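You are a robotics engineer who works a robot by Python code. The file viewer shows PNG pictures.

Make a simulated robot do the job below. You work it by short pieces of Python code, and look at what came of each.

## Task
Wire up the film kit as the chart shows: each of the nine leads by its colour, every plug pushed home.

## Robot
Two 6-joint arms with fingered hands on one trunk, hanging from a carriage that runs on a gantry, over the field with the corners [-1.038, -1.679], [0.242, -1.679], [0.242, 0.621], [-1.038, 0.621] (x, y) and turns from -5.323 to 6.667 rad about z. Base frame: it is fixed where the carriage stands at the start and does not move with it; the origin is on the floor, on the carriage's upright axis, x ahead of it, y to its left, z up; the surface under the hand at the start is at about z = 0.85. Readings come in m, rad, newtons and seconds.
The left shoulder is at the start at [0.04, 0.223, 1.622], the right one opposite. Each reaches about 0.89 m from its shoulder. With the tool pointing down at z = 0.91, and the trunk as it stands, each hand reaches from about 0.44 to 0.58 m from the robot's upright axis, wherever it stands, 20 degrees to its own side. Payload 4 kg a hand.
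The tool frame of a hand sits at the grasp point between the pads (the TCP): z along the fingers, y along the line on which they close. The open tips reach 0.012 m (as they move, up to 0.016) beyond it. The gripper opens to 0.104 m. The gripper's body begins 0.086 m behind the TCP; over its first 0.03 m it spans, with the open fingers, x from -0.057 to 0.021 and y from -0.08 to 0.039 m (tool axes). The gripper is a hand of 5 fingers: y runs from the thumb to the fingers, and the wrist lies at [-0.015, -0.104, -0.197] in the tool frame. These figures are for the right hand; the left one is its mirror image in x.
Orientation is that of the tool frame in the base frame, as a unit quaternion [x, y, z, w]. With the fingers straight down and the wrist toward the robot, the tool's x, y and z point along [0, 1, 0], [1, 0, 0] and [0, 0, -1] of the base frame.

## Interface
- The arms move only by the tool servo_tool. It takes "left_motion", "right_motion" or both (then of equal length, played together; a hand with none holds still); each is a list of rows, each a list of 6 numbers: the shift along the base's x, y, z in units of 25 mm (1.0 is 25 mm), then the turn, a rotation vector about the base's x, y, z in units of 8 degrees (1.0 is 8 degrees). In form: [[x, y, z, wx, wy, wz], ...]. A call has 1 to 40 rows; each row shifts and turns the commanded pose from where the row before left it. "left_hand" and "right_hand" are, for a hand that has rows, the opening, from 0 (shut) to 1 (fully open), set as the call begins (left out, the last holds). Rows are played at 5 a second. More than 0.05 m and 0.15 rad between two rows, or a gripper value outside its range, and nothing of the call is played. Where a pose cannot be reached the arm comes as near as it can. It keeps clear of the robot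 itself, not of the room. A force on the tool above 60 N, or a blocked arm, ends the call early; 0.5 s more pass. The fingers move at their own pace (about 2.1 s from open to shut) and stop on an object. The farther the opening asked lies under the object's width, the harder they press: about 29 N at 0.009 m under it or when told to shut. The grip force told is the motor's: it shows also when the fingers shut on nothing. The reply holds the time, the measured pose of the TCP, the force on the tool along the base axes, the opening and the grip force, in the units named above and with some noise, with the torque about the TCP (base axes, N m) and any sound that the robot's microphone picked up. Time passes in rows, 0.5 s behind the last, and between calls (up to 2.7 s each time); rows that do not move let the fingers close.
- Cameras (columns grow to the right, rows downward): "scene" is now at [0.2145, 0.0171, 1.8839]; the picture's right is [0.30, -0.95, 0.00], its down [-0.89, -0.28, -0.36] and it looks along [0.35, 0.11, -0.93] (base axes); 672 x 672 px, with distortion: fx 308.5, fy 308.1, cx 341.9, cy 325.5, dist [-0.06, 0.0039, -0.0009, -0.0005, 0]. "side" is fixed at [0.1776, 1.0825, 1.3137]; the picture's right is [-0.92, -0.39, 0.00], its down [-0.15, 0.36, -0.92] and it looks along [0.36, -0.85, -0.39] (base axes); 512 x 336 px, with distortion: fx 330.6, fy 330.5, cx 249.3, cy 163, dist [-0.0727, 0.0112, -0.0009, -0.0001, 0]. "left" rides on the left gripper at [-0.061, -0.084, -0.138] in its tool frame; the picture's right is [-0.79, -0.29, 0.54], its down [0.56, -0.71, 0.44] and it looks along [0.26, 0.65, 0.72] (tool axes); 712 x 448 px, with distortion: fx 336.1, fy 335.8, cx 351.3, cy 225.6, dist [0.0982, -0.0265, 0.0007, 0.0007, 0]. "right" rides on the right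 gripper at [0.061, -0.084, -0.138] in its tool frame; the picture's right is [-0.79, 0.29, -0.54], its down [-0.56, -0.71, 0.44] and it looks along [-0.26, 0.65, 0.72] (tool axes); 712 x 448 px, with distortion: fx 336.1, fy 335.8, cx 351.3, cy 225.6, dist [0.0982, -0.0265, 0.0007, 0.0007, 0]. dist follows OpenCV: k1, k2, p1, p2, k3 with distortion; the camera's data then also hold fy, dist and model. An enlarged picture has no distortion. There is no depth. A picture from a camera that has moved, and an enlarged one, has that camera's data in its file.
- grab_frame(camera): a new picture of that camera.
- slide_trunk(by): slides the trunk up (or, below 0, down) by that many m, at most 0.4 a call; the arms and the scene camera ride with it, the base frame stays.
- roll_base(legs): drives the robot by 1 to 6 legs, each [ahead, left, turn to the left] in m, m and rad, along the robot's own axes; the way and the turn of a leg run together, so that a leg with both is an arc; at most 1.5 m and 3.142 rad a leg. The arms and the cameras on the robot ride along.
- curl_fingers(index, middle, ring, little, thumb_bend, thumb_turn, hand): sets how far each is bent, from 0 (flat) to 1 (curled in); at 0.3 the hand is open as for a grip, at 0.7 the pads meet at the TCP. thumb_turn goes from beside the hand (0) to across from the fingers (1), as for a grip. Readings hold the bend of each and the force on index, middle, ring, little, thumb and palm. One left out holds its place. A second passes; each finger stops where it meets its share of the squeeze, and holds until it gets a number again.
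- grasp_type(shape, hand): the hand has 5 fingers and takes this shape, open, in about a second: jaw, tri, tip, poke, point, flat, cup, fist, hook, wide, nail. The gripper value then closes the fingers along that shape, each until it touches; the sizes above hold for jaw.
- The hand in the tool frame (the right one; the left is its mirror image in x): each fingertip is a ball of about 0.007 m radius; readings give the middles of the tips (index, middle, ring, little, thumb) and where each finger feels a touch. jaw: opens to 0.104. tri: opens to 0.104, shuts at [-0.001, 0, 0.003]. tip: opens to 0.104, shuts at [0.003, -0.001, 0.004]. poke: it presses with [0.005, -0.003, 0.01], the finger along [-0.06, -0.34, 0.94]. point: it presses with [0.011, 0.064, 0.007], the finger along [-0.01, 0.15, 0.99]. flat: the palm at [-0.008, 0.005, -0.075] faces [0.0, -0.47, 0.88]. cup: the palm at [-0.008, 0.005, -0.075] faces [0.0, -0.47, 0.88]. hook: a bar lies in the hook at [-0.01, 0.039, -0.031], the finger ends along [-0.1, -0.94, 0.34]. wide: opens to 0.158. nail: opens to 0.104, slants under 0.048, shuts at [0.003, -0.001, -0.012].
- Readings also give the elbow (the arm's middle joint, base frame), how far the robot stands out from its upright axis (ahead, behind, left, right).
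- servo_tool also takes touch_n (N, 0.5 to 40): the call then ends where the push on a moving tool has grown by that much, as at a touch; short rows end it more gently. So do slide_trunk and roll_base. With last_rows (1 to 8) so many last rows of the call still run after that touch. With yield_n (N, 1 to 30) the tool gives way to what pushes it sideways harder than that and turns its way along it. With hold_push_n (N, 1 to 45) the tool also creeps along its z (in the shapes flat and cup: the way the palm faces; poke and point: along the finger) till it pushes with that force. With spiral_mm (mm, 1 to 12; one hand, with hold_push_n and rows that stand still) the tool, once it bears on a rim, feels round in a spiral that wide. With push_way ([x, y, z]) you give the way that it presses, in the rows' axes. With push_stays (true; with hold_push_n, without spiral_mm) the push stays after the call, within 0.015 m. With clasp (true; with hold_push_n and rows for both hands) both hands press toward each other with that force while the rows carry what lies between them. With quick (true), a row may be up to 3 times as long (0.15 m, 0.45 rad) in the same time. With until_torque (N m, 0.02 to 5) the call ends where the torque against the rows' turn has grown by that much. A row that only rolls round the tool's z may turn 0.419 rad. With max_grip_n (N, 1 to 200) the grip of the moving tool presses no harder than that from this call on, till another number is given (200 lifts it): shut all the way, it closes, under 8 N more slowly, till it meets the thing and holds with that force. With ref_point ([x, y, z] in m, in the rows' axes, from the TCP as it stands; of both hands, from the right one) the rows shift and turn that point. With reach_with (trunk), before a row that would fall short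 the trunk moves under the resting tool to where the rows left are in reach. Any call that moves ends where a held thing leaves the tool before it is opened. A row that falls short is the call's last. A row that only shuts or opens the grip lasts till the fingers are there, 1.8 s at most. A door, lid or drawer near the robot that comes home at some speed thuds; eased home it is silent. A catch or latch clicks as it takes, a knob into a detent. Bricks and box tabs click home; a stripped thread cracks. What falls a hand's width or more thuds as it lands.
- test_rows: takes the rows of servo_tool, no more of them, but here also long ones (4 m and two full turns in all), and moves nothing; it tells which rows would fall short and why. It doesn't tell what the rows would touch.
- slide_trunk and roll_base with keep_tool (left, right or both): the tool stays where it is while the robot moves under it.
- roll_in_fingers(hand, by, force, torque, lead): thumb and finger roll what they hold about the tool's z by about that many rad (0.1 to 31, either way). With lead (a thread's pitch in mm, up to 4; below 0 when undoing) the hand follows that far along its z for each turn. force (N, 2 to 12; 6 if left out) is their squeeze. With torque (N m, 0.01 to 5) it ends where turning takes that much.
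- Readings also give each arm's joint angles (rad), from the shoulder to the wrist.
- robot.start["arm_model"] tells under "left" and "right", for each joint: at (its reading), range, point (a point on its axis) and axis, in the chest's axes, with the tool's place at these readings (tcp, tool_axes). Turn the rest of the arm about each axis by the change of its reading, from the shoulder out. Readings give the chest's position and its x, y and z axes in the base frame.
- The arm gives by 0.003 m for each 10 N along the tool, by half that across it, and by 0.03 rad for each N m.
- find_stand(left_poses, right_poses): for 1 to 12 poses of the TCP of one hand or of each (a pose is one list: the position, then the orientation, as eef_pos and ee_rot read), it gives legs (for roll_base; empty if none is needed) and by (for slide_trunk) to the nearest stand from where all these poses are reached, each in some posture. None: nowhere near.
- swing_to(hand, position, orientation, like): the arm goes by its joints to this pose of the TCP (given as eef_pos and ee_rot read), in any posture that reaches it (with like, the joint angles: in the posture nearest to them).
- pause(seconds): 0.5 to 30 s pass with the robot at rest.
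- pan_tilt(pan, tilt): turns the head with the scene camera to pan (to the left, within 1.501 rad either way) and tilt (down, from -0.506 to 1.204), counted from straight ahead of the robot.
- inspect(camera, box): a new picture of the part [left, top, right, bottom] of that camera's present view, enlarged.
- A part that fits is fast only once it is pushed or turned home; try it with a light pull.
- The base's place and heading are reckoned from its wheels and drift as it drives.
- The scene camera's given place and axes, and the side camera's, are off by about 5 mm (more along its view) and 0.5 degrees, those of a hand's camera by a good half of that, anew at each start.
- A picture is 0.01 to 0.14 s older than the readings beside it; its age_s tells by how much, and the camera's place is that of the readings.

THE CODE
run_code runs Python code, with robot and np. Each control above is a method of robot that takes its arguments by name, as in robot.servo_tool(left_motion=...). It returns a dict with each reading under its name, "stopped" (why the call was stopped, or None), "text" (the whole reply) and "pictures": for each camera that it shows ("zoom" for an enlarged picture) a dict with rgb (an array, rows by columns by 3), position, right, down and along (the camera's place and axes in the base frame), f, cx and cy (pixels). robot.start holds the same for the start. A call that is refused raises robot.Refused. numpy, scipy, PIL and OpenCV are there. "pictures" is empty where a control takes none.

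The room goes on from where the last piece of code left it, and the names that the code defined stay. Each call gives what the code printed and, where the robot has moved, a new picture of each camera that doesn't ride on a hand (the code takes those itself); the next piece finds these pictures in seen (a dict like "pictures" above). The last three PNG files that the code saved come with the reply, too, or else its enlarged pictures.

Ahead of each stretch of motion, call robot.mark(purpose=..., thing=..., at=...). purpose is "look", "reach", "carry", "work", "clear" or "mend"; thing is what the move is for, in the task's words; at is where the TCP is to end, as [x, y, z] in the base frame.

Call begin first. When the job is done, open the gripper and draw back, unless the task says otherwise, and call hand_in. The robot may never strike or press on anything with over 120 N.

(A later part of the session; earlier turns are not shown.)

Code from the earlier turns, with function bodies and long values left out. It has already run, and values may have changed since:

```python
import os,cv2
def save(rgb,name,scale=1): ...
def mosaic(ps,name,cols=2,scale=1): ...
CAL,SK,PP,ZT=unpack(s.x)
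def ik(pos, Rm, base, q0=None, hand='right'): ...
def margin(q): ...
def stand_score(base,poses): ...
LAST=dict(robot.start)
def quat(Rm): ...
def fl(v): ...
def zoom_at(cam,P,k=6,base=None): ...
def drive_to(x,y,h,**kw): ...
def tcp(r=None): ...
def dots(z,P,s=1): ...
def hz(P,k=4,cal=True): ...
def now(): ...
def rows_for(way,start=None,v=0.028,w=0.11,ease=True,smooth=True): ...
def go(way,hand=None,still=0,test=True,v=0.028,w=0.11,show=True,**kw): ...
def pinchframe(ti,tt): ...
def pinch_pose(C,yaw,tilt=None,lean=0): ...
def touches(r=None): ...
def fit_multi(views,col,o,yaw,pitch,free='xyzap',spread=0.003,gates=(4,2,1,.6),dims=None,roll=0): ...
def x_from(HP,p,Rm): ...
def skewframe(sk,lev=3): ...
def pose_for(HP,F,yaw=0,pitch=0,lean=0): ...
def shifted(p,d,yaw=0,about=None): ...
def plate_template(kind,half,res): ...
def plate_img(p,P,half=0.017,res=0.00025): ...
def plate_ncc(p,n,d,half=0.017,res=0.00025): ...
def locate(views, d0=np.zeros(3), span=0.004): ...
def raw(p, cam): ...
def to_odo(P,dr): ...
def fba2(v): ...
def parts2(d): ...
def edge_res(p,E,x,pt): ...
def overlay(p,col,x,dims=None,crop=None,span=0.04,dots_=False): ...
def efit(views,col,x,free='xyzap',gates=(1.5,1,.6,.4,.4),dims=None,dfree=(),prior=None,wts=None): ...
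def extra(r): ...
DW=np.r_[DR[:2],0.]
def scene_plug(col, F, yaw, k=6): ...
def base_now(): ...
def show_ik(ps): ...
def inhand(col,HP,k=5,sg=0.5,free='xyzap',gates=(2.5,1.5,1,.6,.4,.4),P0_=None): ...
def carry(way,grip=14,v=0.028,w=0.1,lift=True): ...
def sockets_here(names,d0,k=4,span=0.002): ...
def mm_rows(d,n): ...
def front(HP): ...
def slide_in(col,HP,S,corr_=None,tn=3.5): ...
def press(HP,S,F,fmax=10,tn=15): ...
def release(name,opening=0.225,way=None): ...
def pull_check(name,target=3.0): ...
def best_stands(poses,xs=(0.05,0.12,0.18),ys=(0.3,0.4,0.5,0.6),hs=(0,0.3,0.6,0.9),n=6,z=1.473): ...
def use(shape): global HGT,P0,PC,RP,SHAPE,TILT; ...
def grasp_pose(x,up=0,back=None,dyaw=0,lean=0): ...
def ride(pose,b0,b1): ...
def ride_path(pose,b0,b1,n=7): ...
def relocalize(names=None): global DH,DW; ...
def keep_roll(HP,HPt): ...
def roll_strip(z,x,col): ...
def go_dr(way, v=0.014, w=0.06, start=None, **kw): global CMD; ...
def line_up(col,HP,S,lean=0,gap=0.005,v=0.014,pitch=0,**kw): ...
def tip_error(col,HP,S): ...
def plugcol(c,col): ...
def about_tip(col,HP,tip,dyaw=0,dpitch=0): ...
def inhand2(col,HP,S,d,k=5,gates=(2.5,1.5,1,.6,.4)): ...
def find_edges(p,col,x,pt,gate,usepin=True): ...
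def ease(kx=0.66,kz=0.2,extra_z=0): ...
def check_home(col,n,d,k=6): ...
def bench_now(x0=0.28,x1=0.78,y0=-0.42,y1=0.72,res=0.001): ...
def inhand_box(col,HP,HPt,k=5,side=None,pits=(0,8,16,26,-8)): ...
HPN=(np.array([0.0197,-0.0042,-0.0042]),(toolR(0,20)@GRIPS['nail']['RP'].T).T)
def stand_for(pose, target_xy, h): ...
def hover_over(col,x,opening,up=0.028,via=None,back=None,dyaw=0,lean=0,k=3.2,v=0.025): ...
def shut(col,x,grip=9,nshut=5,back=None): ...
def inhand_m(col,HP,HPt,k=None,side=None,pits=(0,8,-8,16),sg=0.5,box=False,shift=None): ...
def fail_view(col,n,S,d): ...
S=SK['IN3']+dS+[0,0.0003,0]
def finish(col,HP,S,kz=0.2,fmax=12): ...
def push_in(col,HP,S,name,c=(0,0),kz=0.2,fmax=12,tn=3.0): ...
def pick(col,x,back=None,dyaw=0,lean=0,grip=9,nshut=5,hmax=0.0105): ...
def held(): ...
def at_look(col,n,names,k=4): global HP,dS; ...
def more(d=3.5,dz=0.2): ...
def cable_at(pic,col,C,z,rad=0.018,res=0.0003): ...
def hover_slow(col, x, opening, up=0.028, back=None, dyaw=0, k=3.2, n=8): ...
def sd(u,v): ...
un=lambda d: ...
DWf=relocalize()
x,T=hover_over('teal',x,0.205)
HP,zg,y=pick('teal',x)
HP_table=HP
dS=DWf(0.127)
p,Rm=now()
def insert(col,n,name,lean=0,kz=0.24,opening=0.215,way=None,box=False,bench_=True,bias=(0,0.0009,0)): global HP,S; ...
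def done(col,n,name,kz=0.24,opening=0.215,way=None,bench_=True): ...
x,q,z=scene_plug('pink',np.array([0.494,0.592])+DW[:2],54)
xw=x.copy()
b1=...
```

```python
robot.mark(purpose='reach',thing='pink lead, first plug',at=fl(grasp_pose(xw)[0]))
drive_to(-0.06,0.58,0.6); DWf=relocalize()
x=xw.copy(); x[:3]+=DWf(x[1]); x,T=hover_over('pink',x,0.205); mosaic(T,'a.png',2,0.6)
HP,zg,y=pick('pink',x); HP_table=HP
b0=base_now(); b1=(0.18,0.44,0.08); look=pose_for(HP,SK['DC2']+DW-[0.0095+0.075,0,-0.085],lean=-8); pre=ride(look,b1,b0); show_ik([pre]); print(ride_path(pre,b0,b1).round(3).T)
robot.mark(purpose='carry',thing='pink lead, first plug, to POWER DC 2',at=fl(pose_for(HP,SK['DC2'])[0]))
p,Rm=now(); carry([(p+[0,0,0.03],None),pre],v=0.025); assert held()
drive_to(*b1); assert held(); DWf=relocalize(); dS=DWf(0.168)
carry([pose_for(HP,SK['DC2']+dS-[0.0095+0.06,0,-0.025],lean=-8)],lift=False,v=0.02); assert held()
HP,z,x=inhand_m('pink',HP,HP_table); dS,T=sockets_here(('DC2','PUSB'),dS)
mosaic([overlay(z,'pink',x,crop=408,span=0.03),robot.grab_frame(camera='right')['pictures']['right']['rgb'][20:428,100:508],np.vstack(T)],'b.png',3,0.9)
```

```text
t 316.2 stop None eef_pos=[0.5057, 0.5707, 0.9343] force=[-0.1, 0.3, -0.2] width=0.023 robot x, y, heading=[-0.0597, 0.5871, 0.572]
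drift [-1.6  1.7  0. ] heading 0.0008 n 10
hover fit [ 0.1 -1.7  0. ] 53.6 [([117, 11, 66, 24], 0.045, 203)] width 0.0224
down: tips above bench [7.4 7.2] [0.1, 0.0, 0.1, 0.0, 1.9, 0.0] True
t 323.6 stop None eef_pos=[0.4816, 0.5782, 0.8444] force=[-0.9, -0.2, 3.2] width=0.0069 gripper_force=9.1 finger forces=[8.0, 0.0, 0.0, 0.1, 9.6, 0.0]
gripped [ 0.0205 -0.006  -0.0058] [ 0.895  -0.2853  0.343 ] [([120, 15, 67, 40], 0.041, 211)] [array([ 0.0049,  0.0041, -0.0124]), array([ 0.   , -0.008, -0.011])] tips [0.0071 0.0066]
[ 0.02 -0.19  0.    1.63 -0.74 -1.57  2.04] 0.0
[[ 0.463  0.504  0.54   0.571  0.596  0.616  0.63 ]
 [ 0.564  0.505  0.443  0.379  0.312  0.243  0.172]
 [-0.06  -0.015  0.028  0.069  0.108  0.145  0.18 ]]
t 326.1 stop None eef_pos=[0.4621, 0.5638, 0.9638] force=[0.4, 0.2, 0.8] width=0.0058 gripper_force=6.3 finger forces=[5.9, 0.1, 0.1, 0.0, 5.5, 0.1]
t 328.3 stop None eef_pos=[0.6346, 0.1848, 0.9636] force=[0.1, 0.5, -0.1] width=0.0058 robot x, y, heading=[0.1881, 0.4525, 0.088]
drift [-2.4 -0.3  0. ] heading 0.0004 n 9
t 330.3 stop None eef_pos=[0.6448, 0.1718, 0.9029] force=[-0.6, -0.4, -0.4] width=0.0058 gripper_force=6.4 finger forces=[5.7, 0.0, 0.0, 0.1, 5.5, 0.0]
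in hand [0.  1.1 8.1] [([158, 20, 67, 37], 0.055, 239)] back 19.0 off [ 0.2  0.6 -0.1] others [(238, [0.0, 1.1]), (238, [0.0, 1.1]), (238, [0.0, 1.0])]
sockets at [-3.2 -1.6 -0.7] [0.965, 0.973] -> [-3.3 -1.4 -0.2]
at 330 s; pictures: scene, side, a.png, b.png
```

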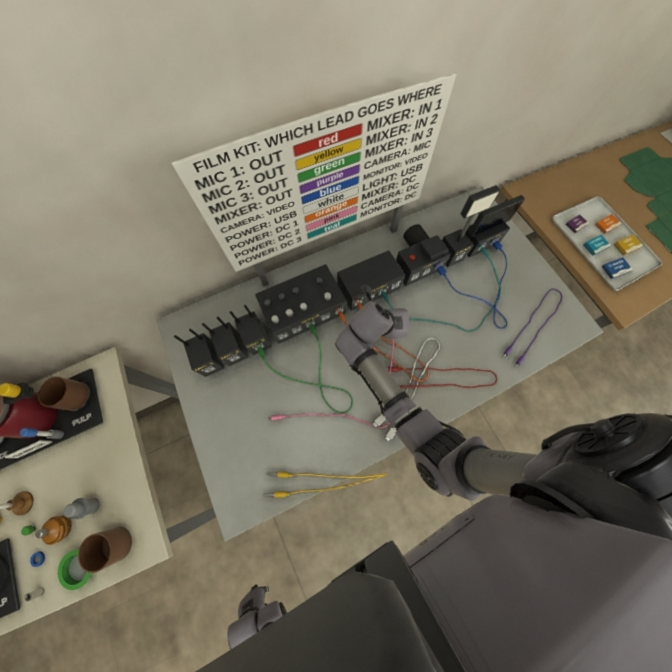

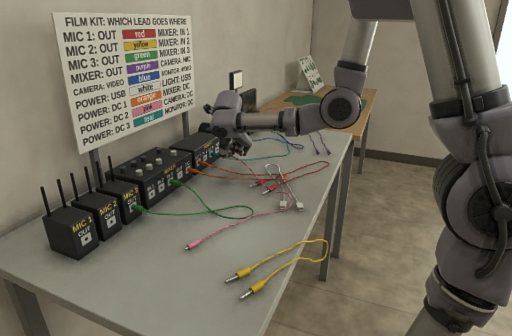

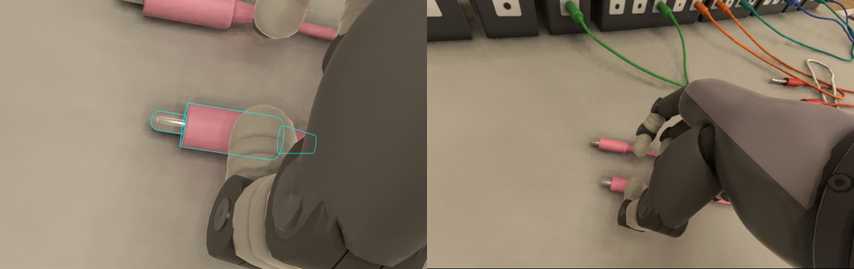

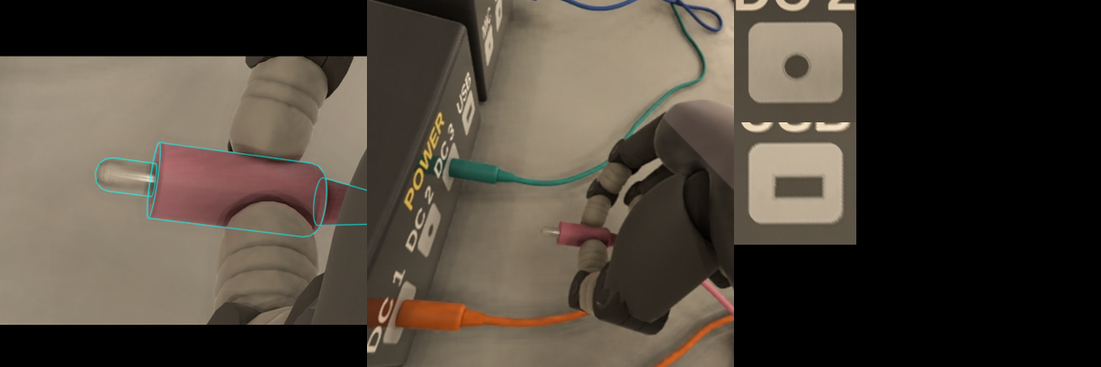

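```python
S=SK['DC2']+dS+[0,0.0008,0]
line_up('pink',HP,S,lean=-9,gap=0.005,v=0.008,touch_n=3.5)
print(LAST['right_force'],LAST['right_finger forces'],touches())
HP,z,x=inhand_m('pink',HP,HP_table,pits=(0,)); e,yw,pt=tip_error('pink',HP,S)
z=hz(S-[0.025,0,0],2.3); zd=zoom_at('side',S-[0.025,0,0],6)
mosaic([z,cv2.resize(zd['rgb'][60:270,130:390],None,fx=2.13,fy=2.13,interpolation=cv2.INTER_CUBIC)],'a.png',2,0.9)
```

```text
[-0.7, -0.5, -0.6] [5.6, 0.1, 0.0, 0.0, 5.4, 0.1] [array([ 0.0049,  0.0041, -0.0106]), array([ 0.0022, -0.0083, -0.011 ])]
in hand [-0.8  0.9  9. ] [([141, 18, 64, 40], 0.077, 205)] back 19.1 off [0.1 0.5 0.2] others []
tip-S [-4.9 -0.3  0.3] yaw,pitch -0.8 1.0 reading-cmd [-0.5 -1.3  1. ]
at 333 s; pictures: scene, side, a.png
```

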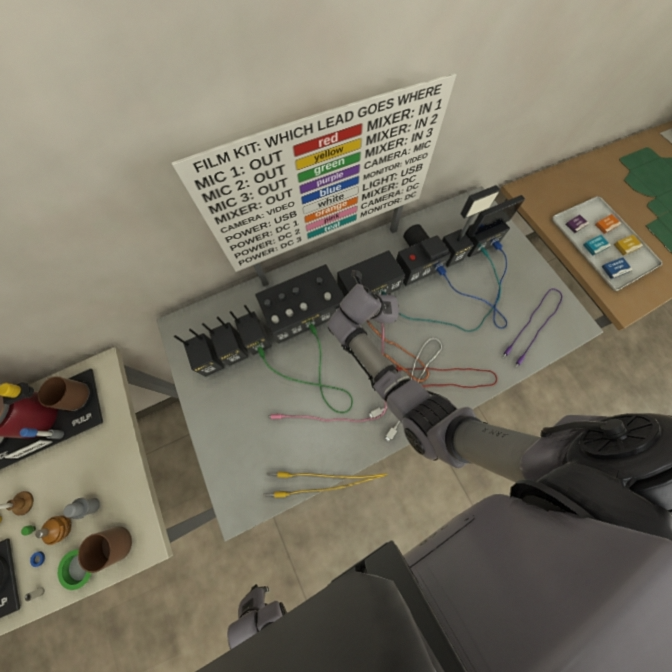

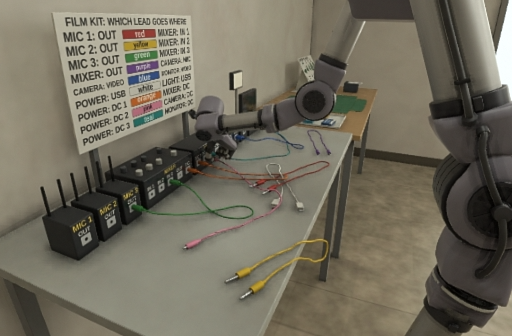

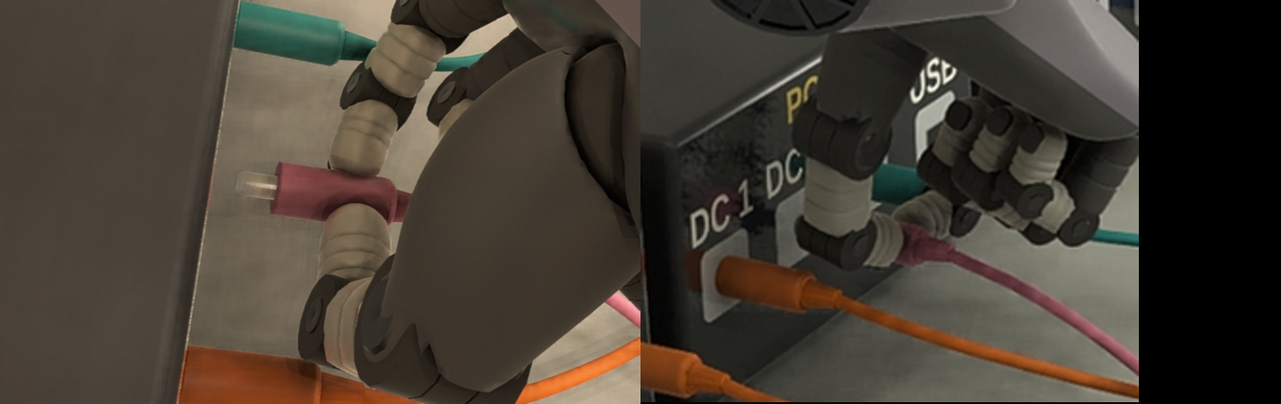

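```python
def go_in(col,n,name,e,kz=0.24,opening=0.215,way=None,bench_=True):
    ok=push_in(col,HP,S,name,c=-e[1:]*1000*0.7,kz=kz,fmax=13)
    if not ok and LAST['right_force'][0]<-6 and front(HP)[0]>S[0]-0.002: ok=more()
    if ok: done(col,n,name,kz,opening,way,bench_)
    else: fail_view(col,n,S,dS)
    return ok
go_in('pink','DC2','POWER DC 2',e,opening=0.175,way=[[-0.004,-0.002,0.012],[-0.012,-0.003,0.026],[-0.05,0,0.055]])
```

```text
slid: front-S [-5.3  1.1 -0.3] depth 4.2 force [-0.4, 0.7, -0.1] grip 11.5 True []
pressed: front-S [2.4 0.6 0.9] force [-9.0, -0.1, -2.0] grip 13.9 False []
more [-11.9, -1.0, -2.8] 14.2 ['heard: snap']
eased [0.2, 0.7, 1.7] []
t 344.4 stop None eef_pos=[0.6661, 0.1723, 0.9353] force=[-0.7, 0.2, -0.9] width=0.0192 gripper_force=0.0 finger forces=[0.0, 0.1, 0.0, 0.0, 0.0, 0.0]
[]
home: front-S [-0.2  0.3  1.9] [-1.9  4.7] [([216, 53, 0, 0], 0.024, 254)]
at 344 s; pictures: scene, side, a.png, top.png
```

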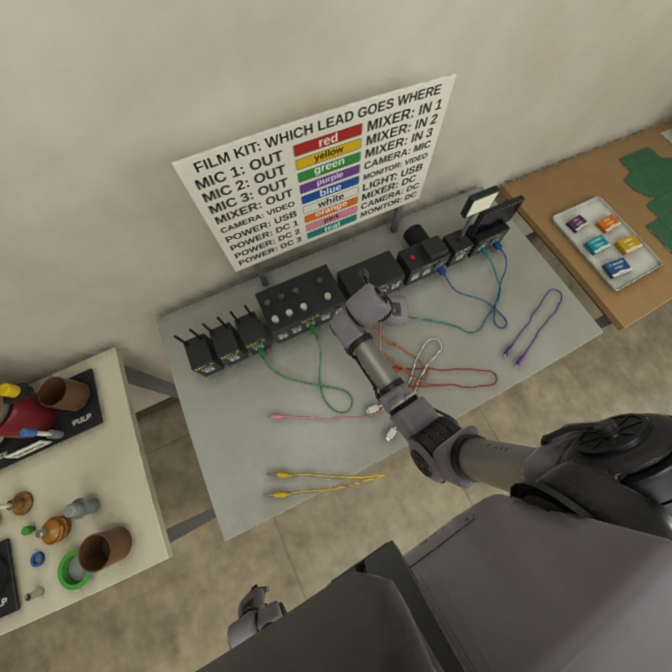

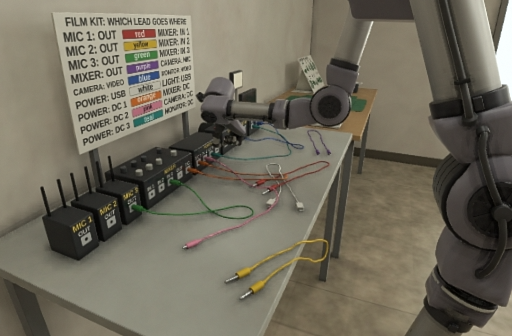

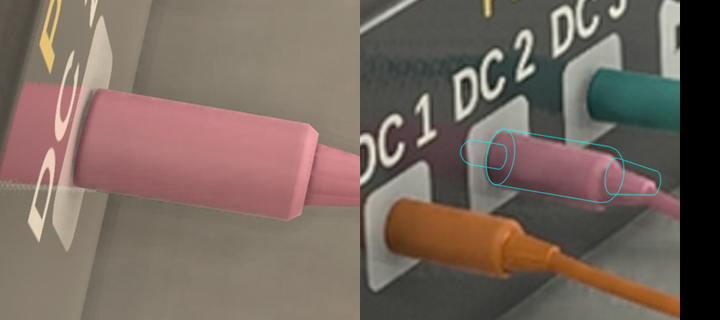

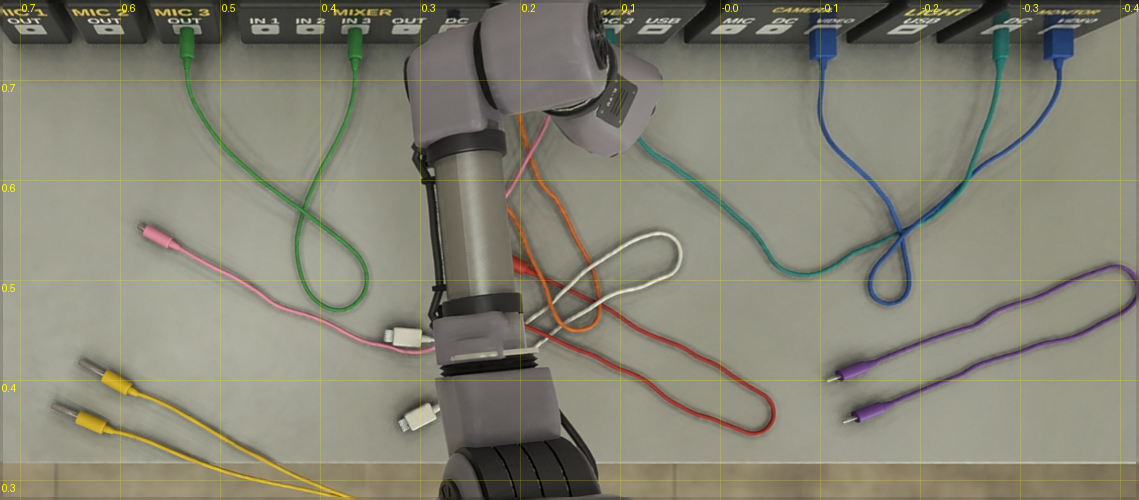

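```python
bench_now()
```

```text
at 344 s; pictures: top.png
```

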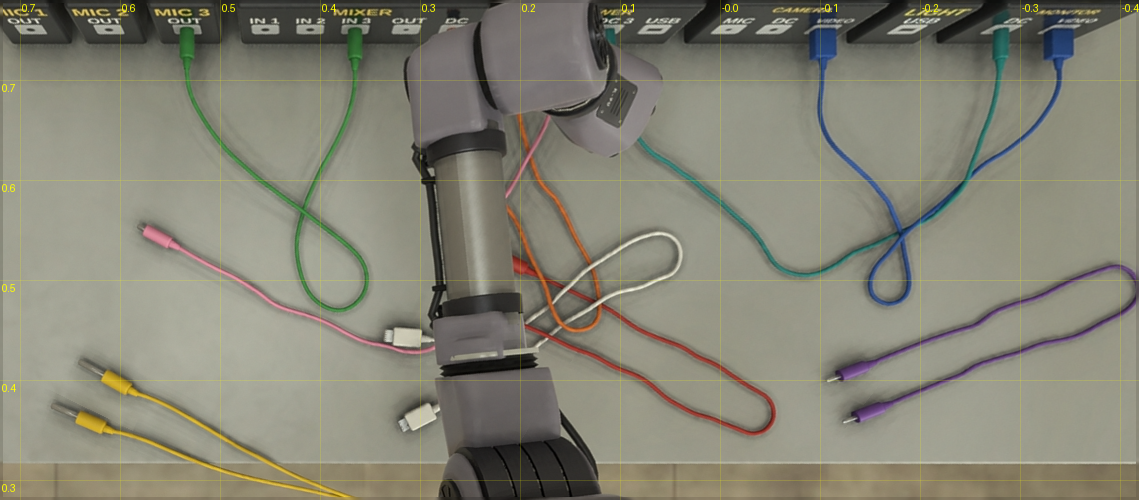

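```python
x,q,z=scene_plug('pink',np.array([0.550,0.574])+DW[:2],66); print(x,np.degrees(x[3]),q)
xw=x.copy(); xw[:3]-=DWf(x[1]); print(xw)
mosaic([overlay(z,'pink',x)],'a.png',1)
g=grasp_pose(xw,0.0); h_=grasp_pose(xw,0.04)
best_stands([g,h_],xs=(-0.06,0.0,0.06,0.12,0.18),ys=(0.45,0.52,0.58,0.62),hs=(0.1,0.3,0.6,0.9),n=10)
```

```text
[0.5467 0.5734 0.857  1.0917 0.     0.    ] 62.54754495346662 [([131, 29, 41, 0], 0.175, 76)]
[0.5492 0.5736 0.857  1.0917 0.     0.    ]
(0.77, -0.06, 0.62, 0.6, [[-0.0, 0.1, 1.2, -0.6, -0.8, 1.8], [-0.0, 0.1, 1.4, -0.5, -1.0, 1.7]])
(0.76, -0.06, 0.58, 0.6, [[0.1, 0.0, 1.1, -0.7, -0.8, 1.8], [0.0, 0.0, 1.3, -0.6, -1.0, 1.7]])
(0.75, -0.06, 0.45, 0.9, [[0.1, 0.1, 1.1, -0.7, -1.0, 2.1], [0.0, 0.1, 1.3, -0.6, -1.1, 2.0]])
(0.73, 0.0, 0.45, 0.9, [[-0.1, -0.0, 1.3, -0.8, -1.1, 2.1], [-0.1, -0.0, 1.4, -0.7, -1.2, 2.0]])
(0.7, -0.06, 0.52, 0.9, [[-0.1, 0.2, 1.3, -0.6, -1.0, 2.1], [-0.1, 0.2, 1.5, -0.5, -1.1, 2.0]])
(0.68, 0.0, 0.58, 0.6, [[-0.1, -0.0, 1.3, -0.8, -0.9, 1.8], [-0.1, -0.1, 1.5, -0.7, -1.0, 1.7]])
(0.63, -0.06, 0.52, 0.6, [[0.2, -0.1, 1.0, -0.8, -0.9, 1.9], [0.1, -0.1, 1.2, -0.7, -1.0, 1.8]])
(0.62, 0.0, 0.62, 0.6, [[-0.2, 0.0, 1.4, -0.7, -0.9, 1.8], [-0.2, 0.0, 1.5, -0.6, -1.0, 1.7]])
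(0.62, -0.06, 0.58, 0.9, [[-0.2, 0.3, 1.4, -0.5, -1.0, 2.1], [-0.3, 0.3, 1.5, -0.4, -1.1, 2.0]])
(0.59, 0.0, 0.52, 0.9, [[-0.2, 0.1, 1.4, -0.7, -1.0, 2.1], [-0.2, 0.1, 1.6, -0.6, -1.1, 2.0]])
at 344 s; pictures: a.png
```

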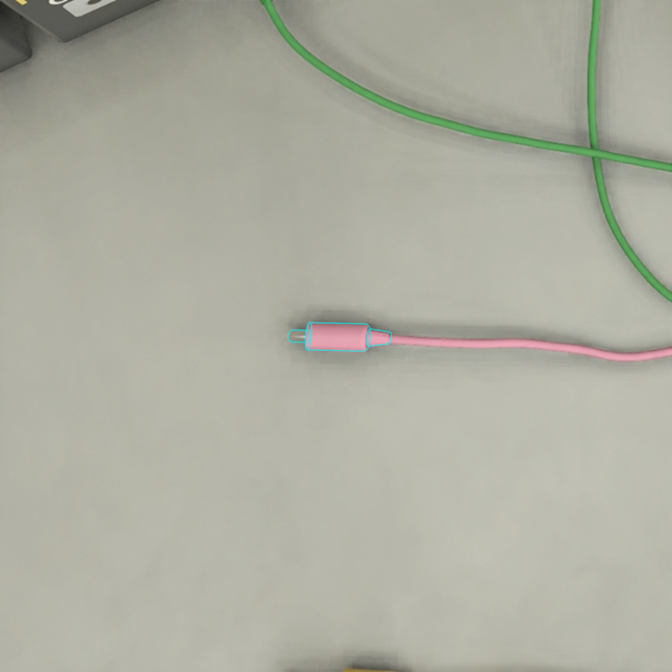

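```python
g=grasp_pose(xw,0.05); b1=stand_for(now(),g[0][:2]+DW[:2],0.6); print(b1); print(ride_path(now(),base_now(),b1).round(3))
print(ik(g[0],g[1],b1+(1.473,)))
robot.mark(purpose='reach',thing='second pink plug',at=fl(grasp_pose(xw)[0]))
drive_to(*b1); DWf=relocalize()
x=xw.copy(); x[:3]+=DWf(xw[1])
x,T=hover_over('pink',x,0.205); mosaic([T[0],T[1]['rgb']],'a.png',2,0.8)
```

```text
(-0.014050579349651704, 0.5683068581740618, 0.6)
[[ 0.665  0.171  0.188]
 [ 0.658  0.239  0.159]
 [ 0.645  0.306  0.128]
 [ 0.627  0.372  0.095]
 [ 0.603  0.436  0.06 ]
 [ 0.574  0.498  0.023]
 [ 0.539  0.557 -0.014]]
(array([-0.0778, -0.0648,  0.    ,  1.4709, -0.689 , -1.0096,  1.6931]), 2.1582149965605403e-15)
t 346.4 stop None eef_pos=[0.5395, 0.5446, 0.935] force=[0.3, -0.1, -0.2] width=0.0192 robot x, y, heading=[-0.0154, 0.5642, 0.575]
drift [-1.4  1.6  0. ] heading 0.0007 n 9
hover fit [ 0.2 -0.2  0. ] 62.4 [([131, 4, 68, 1], 0.061, 184)] width 0.0207
at 349 s; pictures: scene, side, a.png
```

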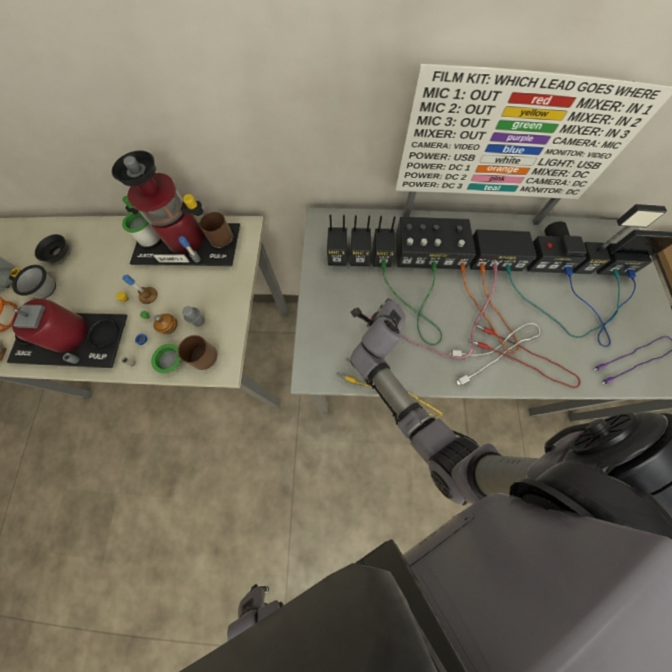

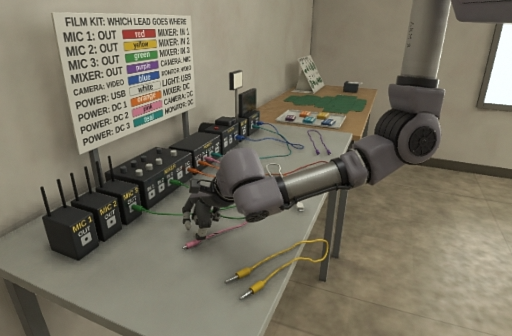

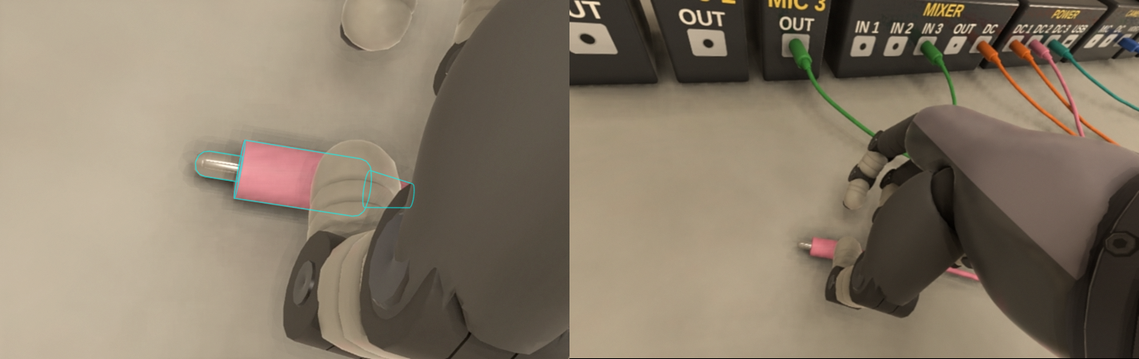

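```python
HP,zg,y=pick('pink',x); HP_table=HP
bench_now(y0=-0.2,y1=0.7,res=0.0008)
mosaic([overlay(zg,'pink',y)],'a.png',1,0.7)
```

```text
down: tips above bench [8.  7.1] [0.0, 0.1, 0.1, 0.1, 0.9, 0.1] True
t 354.4 stop None eef_pos=[0.54, 0.5584, 0.8439] force=[-0.9, -0.5, 3.1] width=0.0079 gripper_force=9.6 finger forces=[6.7, 0.0, 0.1, 0.1, 9.0, 0.1]
gripped [ 0.0194 -0.0046 -0.0063] [ 0.903  -0.2661  0.3372] [([157, 7, 69, 40], 0.061, 221)] [array([ 0.0047,  0.0043, -0.0127]), array([-0.0001, -0.0086, -0.0122])] tips [0.0077 0.0067]
at 354 s; pictures: scene, side, top.png, a.png
```

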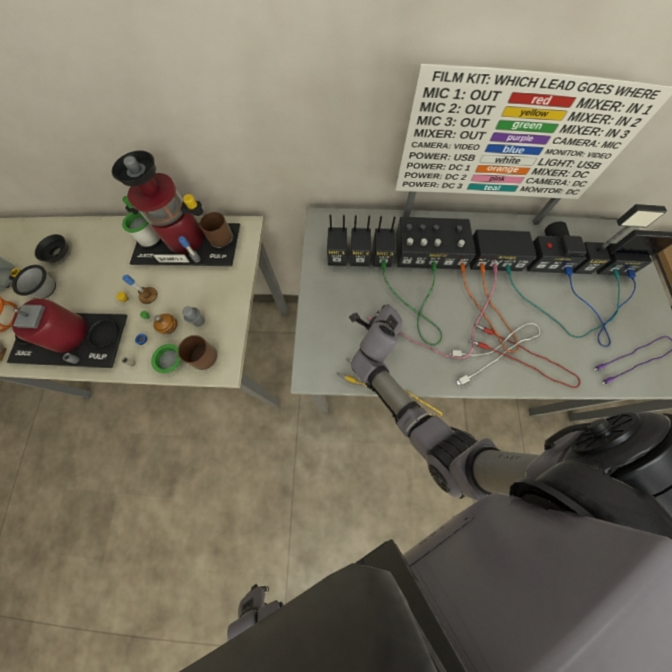

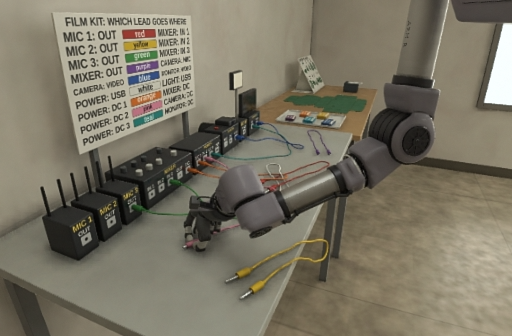

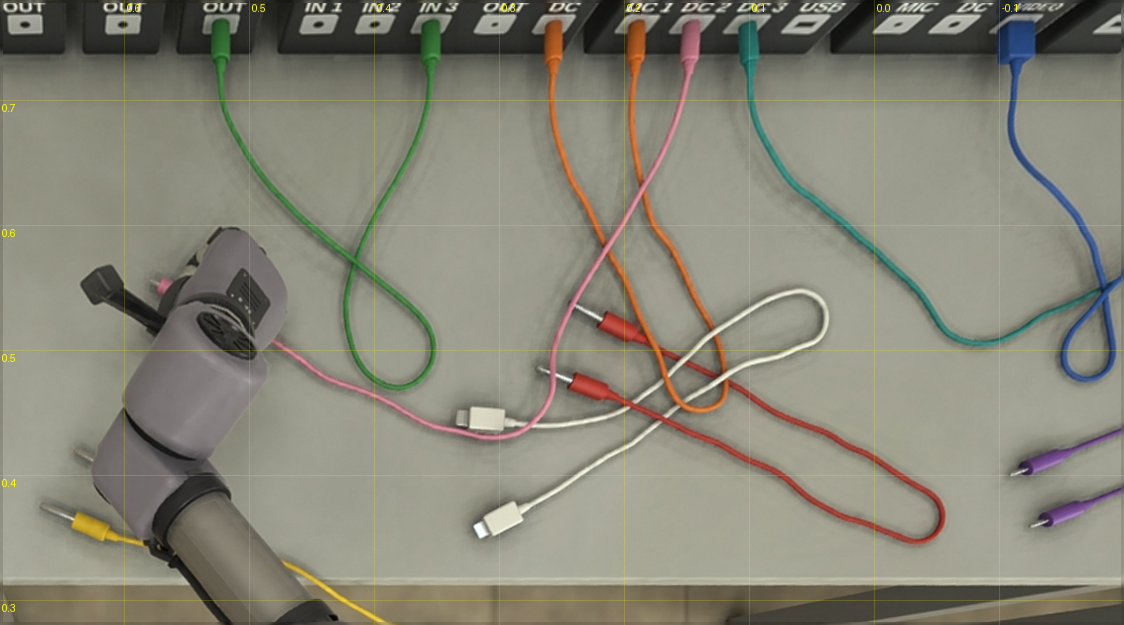

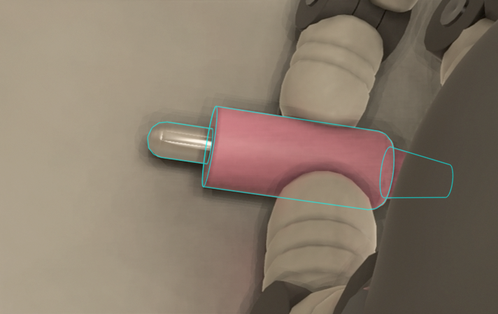

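```python
b1=(0.19,0.28,0.06); b0=base_now()
look=pose_for(HP,SK['CDC']+DW-[0.0695,0,-0.02]); hi=pose_for(HP,SK['CDC']+DW-[0.12,0,-0.17])
pre=ride(hi,b1,b0); print(pre[0]); print(ride_path(pre,b0,b1).round(3)); show_ik([pre]); print(ik(*look,b1+(1.473,)),ik(*pose_for(HP,SK['CDC']+DW),b1+(1.473,)))
robot.mark(purpose='carry',thing='second pink plug to CAMERA DC',at=fl(look[0]))
p,Rm=now()
r=carry([(p+[-0.005,-0.005,0.05],Rm),pre]); print(held())
drive_to(*b1); print(held()); DWf=relocalize(); dS=DWf(SK['CDC'][1]); bench_now()
```

```text
[0.4899 0.4954 1.048 ]
[[ 0.49   0.495 -0.016]
 [ 0.526  0.413  0.028]
 [ 0.555  0.328  0.069]
 [ 0.577  0.24   0.106]
 [ 0.591  0.151  0.138]
 [ 0.597  0.061  0.166]
 [ 0.596 -0.029  0.19 ]]
[-0.05 -0.21  0.    1.92 -0.9  -1.67  1.81] 0.0
(array([ 0.0464, -0.1194,  0.    ,  1.3223, -0.8262, -1.3643,  2.2013]), 1.9164815397114317e-09) (array([ 0.2799, -0.088 ,  0.    ,  0.9564, -0.8141, -1.2796,  2.3082]), 2.0734999840646345e-12)
TEST right hand would fall short: row 10, 11, 12 (row 10: the arm would meet the robot's body; short by 0.005 m and 0.017 rad; another posture of the arm reaches the last pose; with reach_with the robot looks for a place from which the rows are in reach)
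right fingertips at the last pose, as now bent (base frame): [[0.494, 0.488, 1.062], [0.461, 0.49, 1.099], [0.443, 0.487, 1.099], [0.426, 0.485, 1.099], [0.482, 0.507, 1.061]]
Traceback (most recent call last):
  File "code102", line 6, in <module>
    r=carry([(p+[-0.005,-0.005,0.05],Rm),pre]); print(held())
  File "code40", line 29, in carry
    if not t.startswith('every row is in reach'): print('TEST',t); raise RuntimeError('rows fall short')
                                                                   ^^^^^^^^^^^^^^^^^^^^^^^^^^^^^^^^^^^^^
RuntimeError: rows fall short
at 354 s; pictures: scene, side
```

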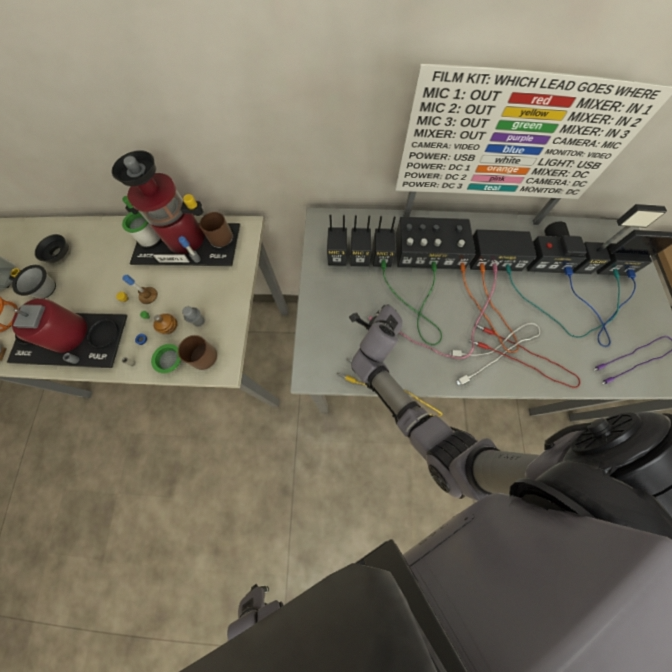

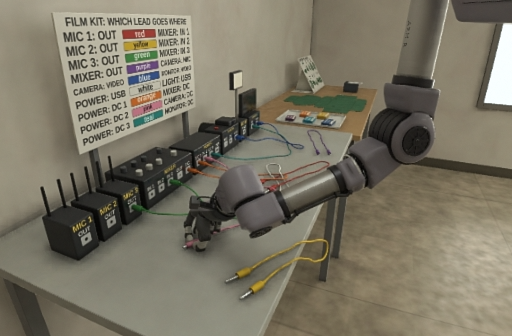

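```python
b1=(0.18,0.33,0.06)
hi=pose_for(HP,SK['CDC']+DW-[0.11,0,-0.16],yaw=8)
pre=ride(hi,b1,b0); print(pre[0]); show_ik([pre]); print(ik(*look,b1+(1.473,)),ik(*pose_for(HP,SK['CDC']+DW),b1+(1.473,)))
robot.mark(purpose='carry',thing='second pink plug to CAMERA DC',at=fl(look[0]))
p,Rm=now()
r=carry([(p+[-0.003,-0.008,0.05],Rm),pre]); print(held())
drive_to(*b1); print(held()); DWf=relocalize(); dS=DWf(SK['CDC'][1]); bench_now()
```

```text
[0.5332 0.4598 1.038 ]
[-0.06  0.01  0.    1.92 -0.66 -1.64  1.77] 0.0
(array([ 0.069 , -0.0072,  0.    ,  1.3063, -0.7121, -1.3502,  2.1767]), 1.99336975033609e-10) (array([ 0.3093,  0.0035,  0.    ,  0.9199, -0.7288, -1.2375,  2.2734]), 5.778013388315621e-13)
t 357.2 stop None eef_pos=[0.5343, 0.459, 1.0381] force=[-0.4, -1.2, 0.0] width=0.0054 gripper_force=6.3 finger forces=[6.6, 0.0, 0.0, 0.0, 6.6, 0.0]
True
t 359.6 stop None eef_pos=[0.6076, -0.0281, 1.0379] force=[-0.1, -0.5, -0.5] width=0.0054 robot x, y, heading=[0.1837, 0.3357, 0.062]
True
drift [-2.4 -1.   0. ] heading 0.0003 n 9
at 360 s; pictures: scene, side, top.png
```

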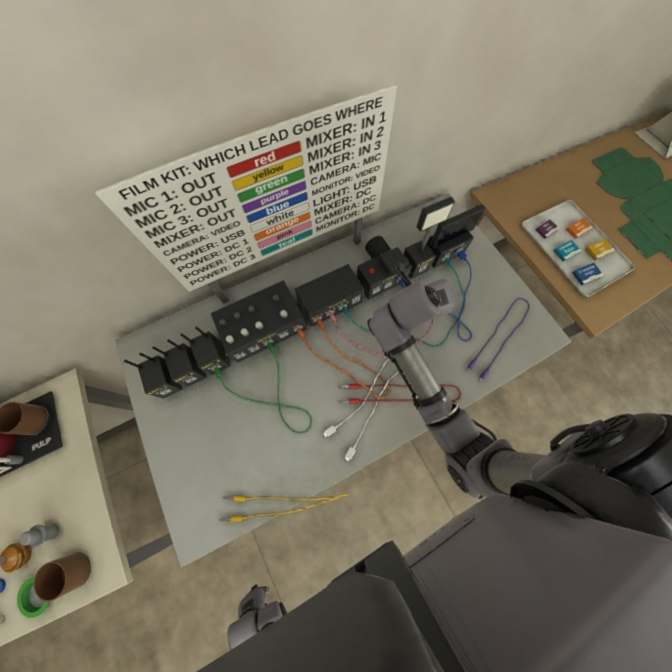

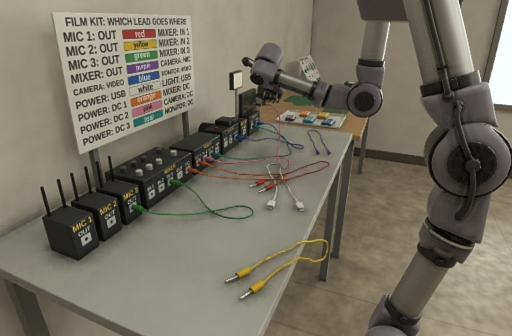

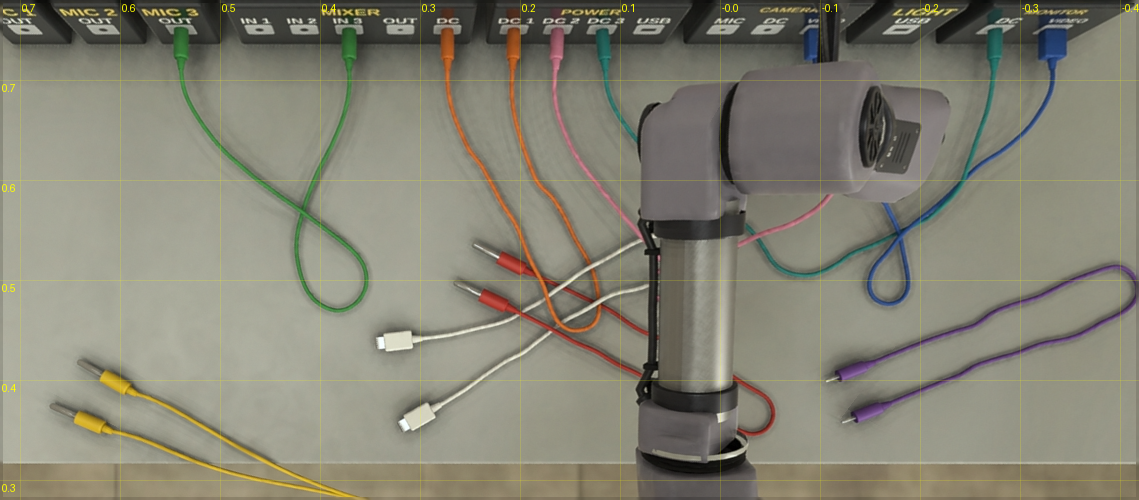

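```python
look=pose_for(HP,SK['CDC']+dS-[0.0695,0,-0.014])
r=carry([look],lift=False,v=0.024); print(held())
at_look('pink','CDC',('CDC','CMIC'))
```

```text
t 362.6 stop None eef_pos=[0.647, -0.0295, 0.8924] force=[0.1, 0.1, 0.5] width=0.0059 gripper_force=6.6 finger forces=[6.2, 0.0, 0.1, 0.0, 6.1, 0.0]
True
in hand [-1.1  0.4 -0. ] [([150, 12, 69, 36], 0.062, 221)] back 18.0 off [ 0.2  0.7 -0. ] others [(219, [-1.2, 0.2]), (219, [-1.2, 0.2]), (192, [-5.1, -6.8])]
sockets at [-2.4 -2.2 -0.8] [0.965, 0.98] -> [-2.6 -1.9 -0.3]
at 363 s; pictures: scene, side, a.png
```

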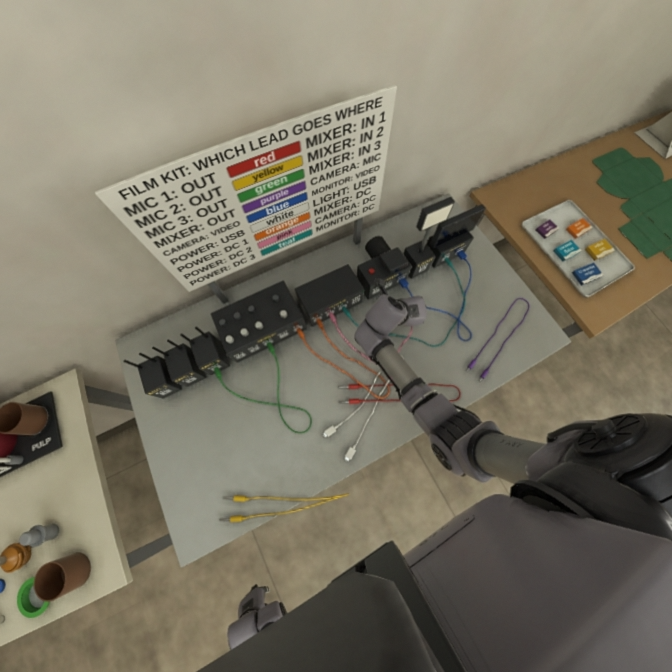

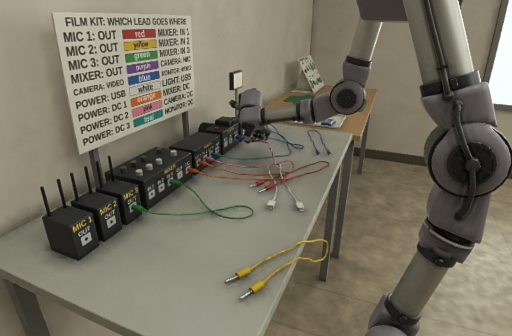

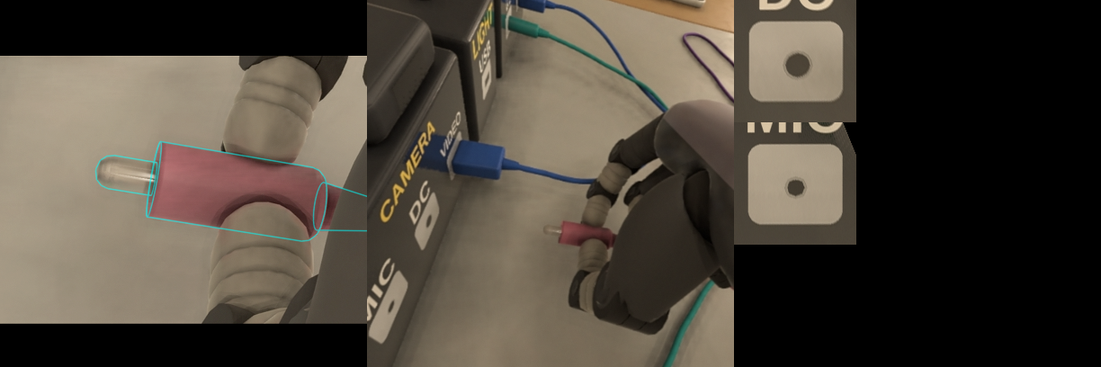

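```python
ok=insert('pink','CDC','CAMERA DC',lean=0,opening=0.205); print(ok)
```

```text
in hand [-0.2  1.2  0.2] [([143, 11, 68, 36], 0.065, 222)] back 18.0 off [0.2 0.7 0.1] others [(222, [-0.2, 1.2])]
tip-S [-5.  -0.   0.5] yaw,pitch -0.1 1.3 reading-cmd [ 0.8 -1.5 -0.7]
slid: front-S [-7.6 -1.3  0.3] depth 1.9 force [-0.9, -1.7, -0.2] grip 11.1 True []
pressed: front-S [ 4.7 -1.3 -0.5] force [-11.0, 0.3, -0.4] grip 13.6 False ['heard: snap']
eased [-2.6, -0.6, 0.8] []
t 374.8 stop None eef_pos=[0.6661, -0.0314, 0.9338] force=[0.5, -0.3, -0.8] width=0.0225 gripper_force=0.1 finger forces=[0.0, 0.1, 0.0, 0.0, 0.0, 0.1]
[]
home: front-S [-1.4  1.2  1.5] [-1.1 -2.3] [([212, 53, 0, 0], 0.023, 241)]
True
at 375 s; pictures: scene, side, a.png, top.png
```

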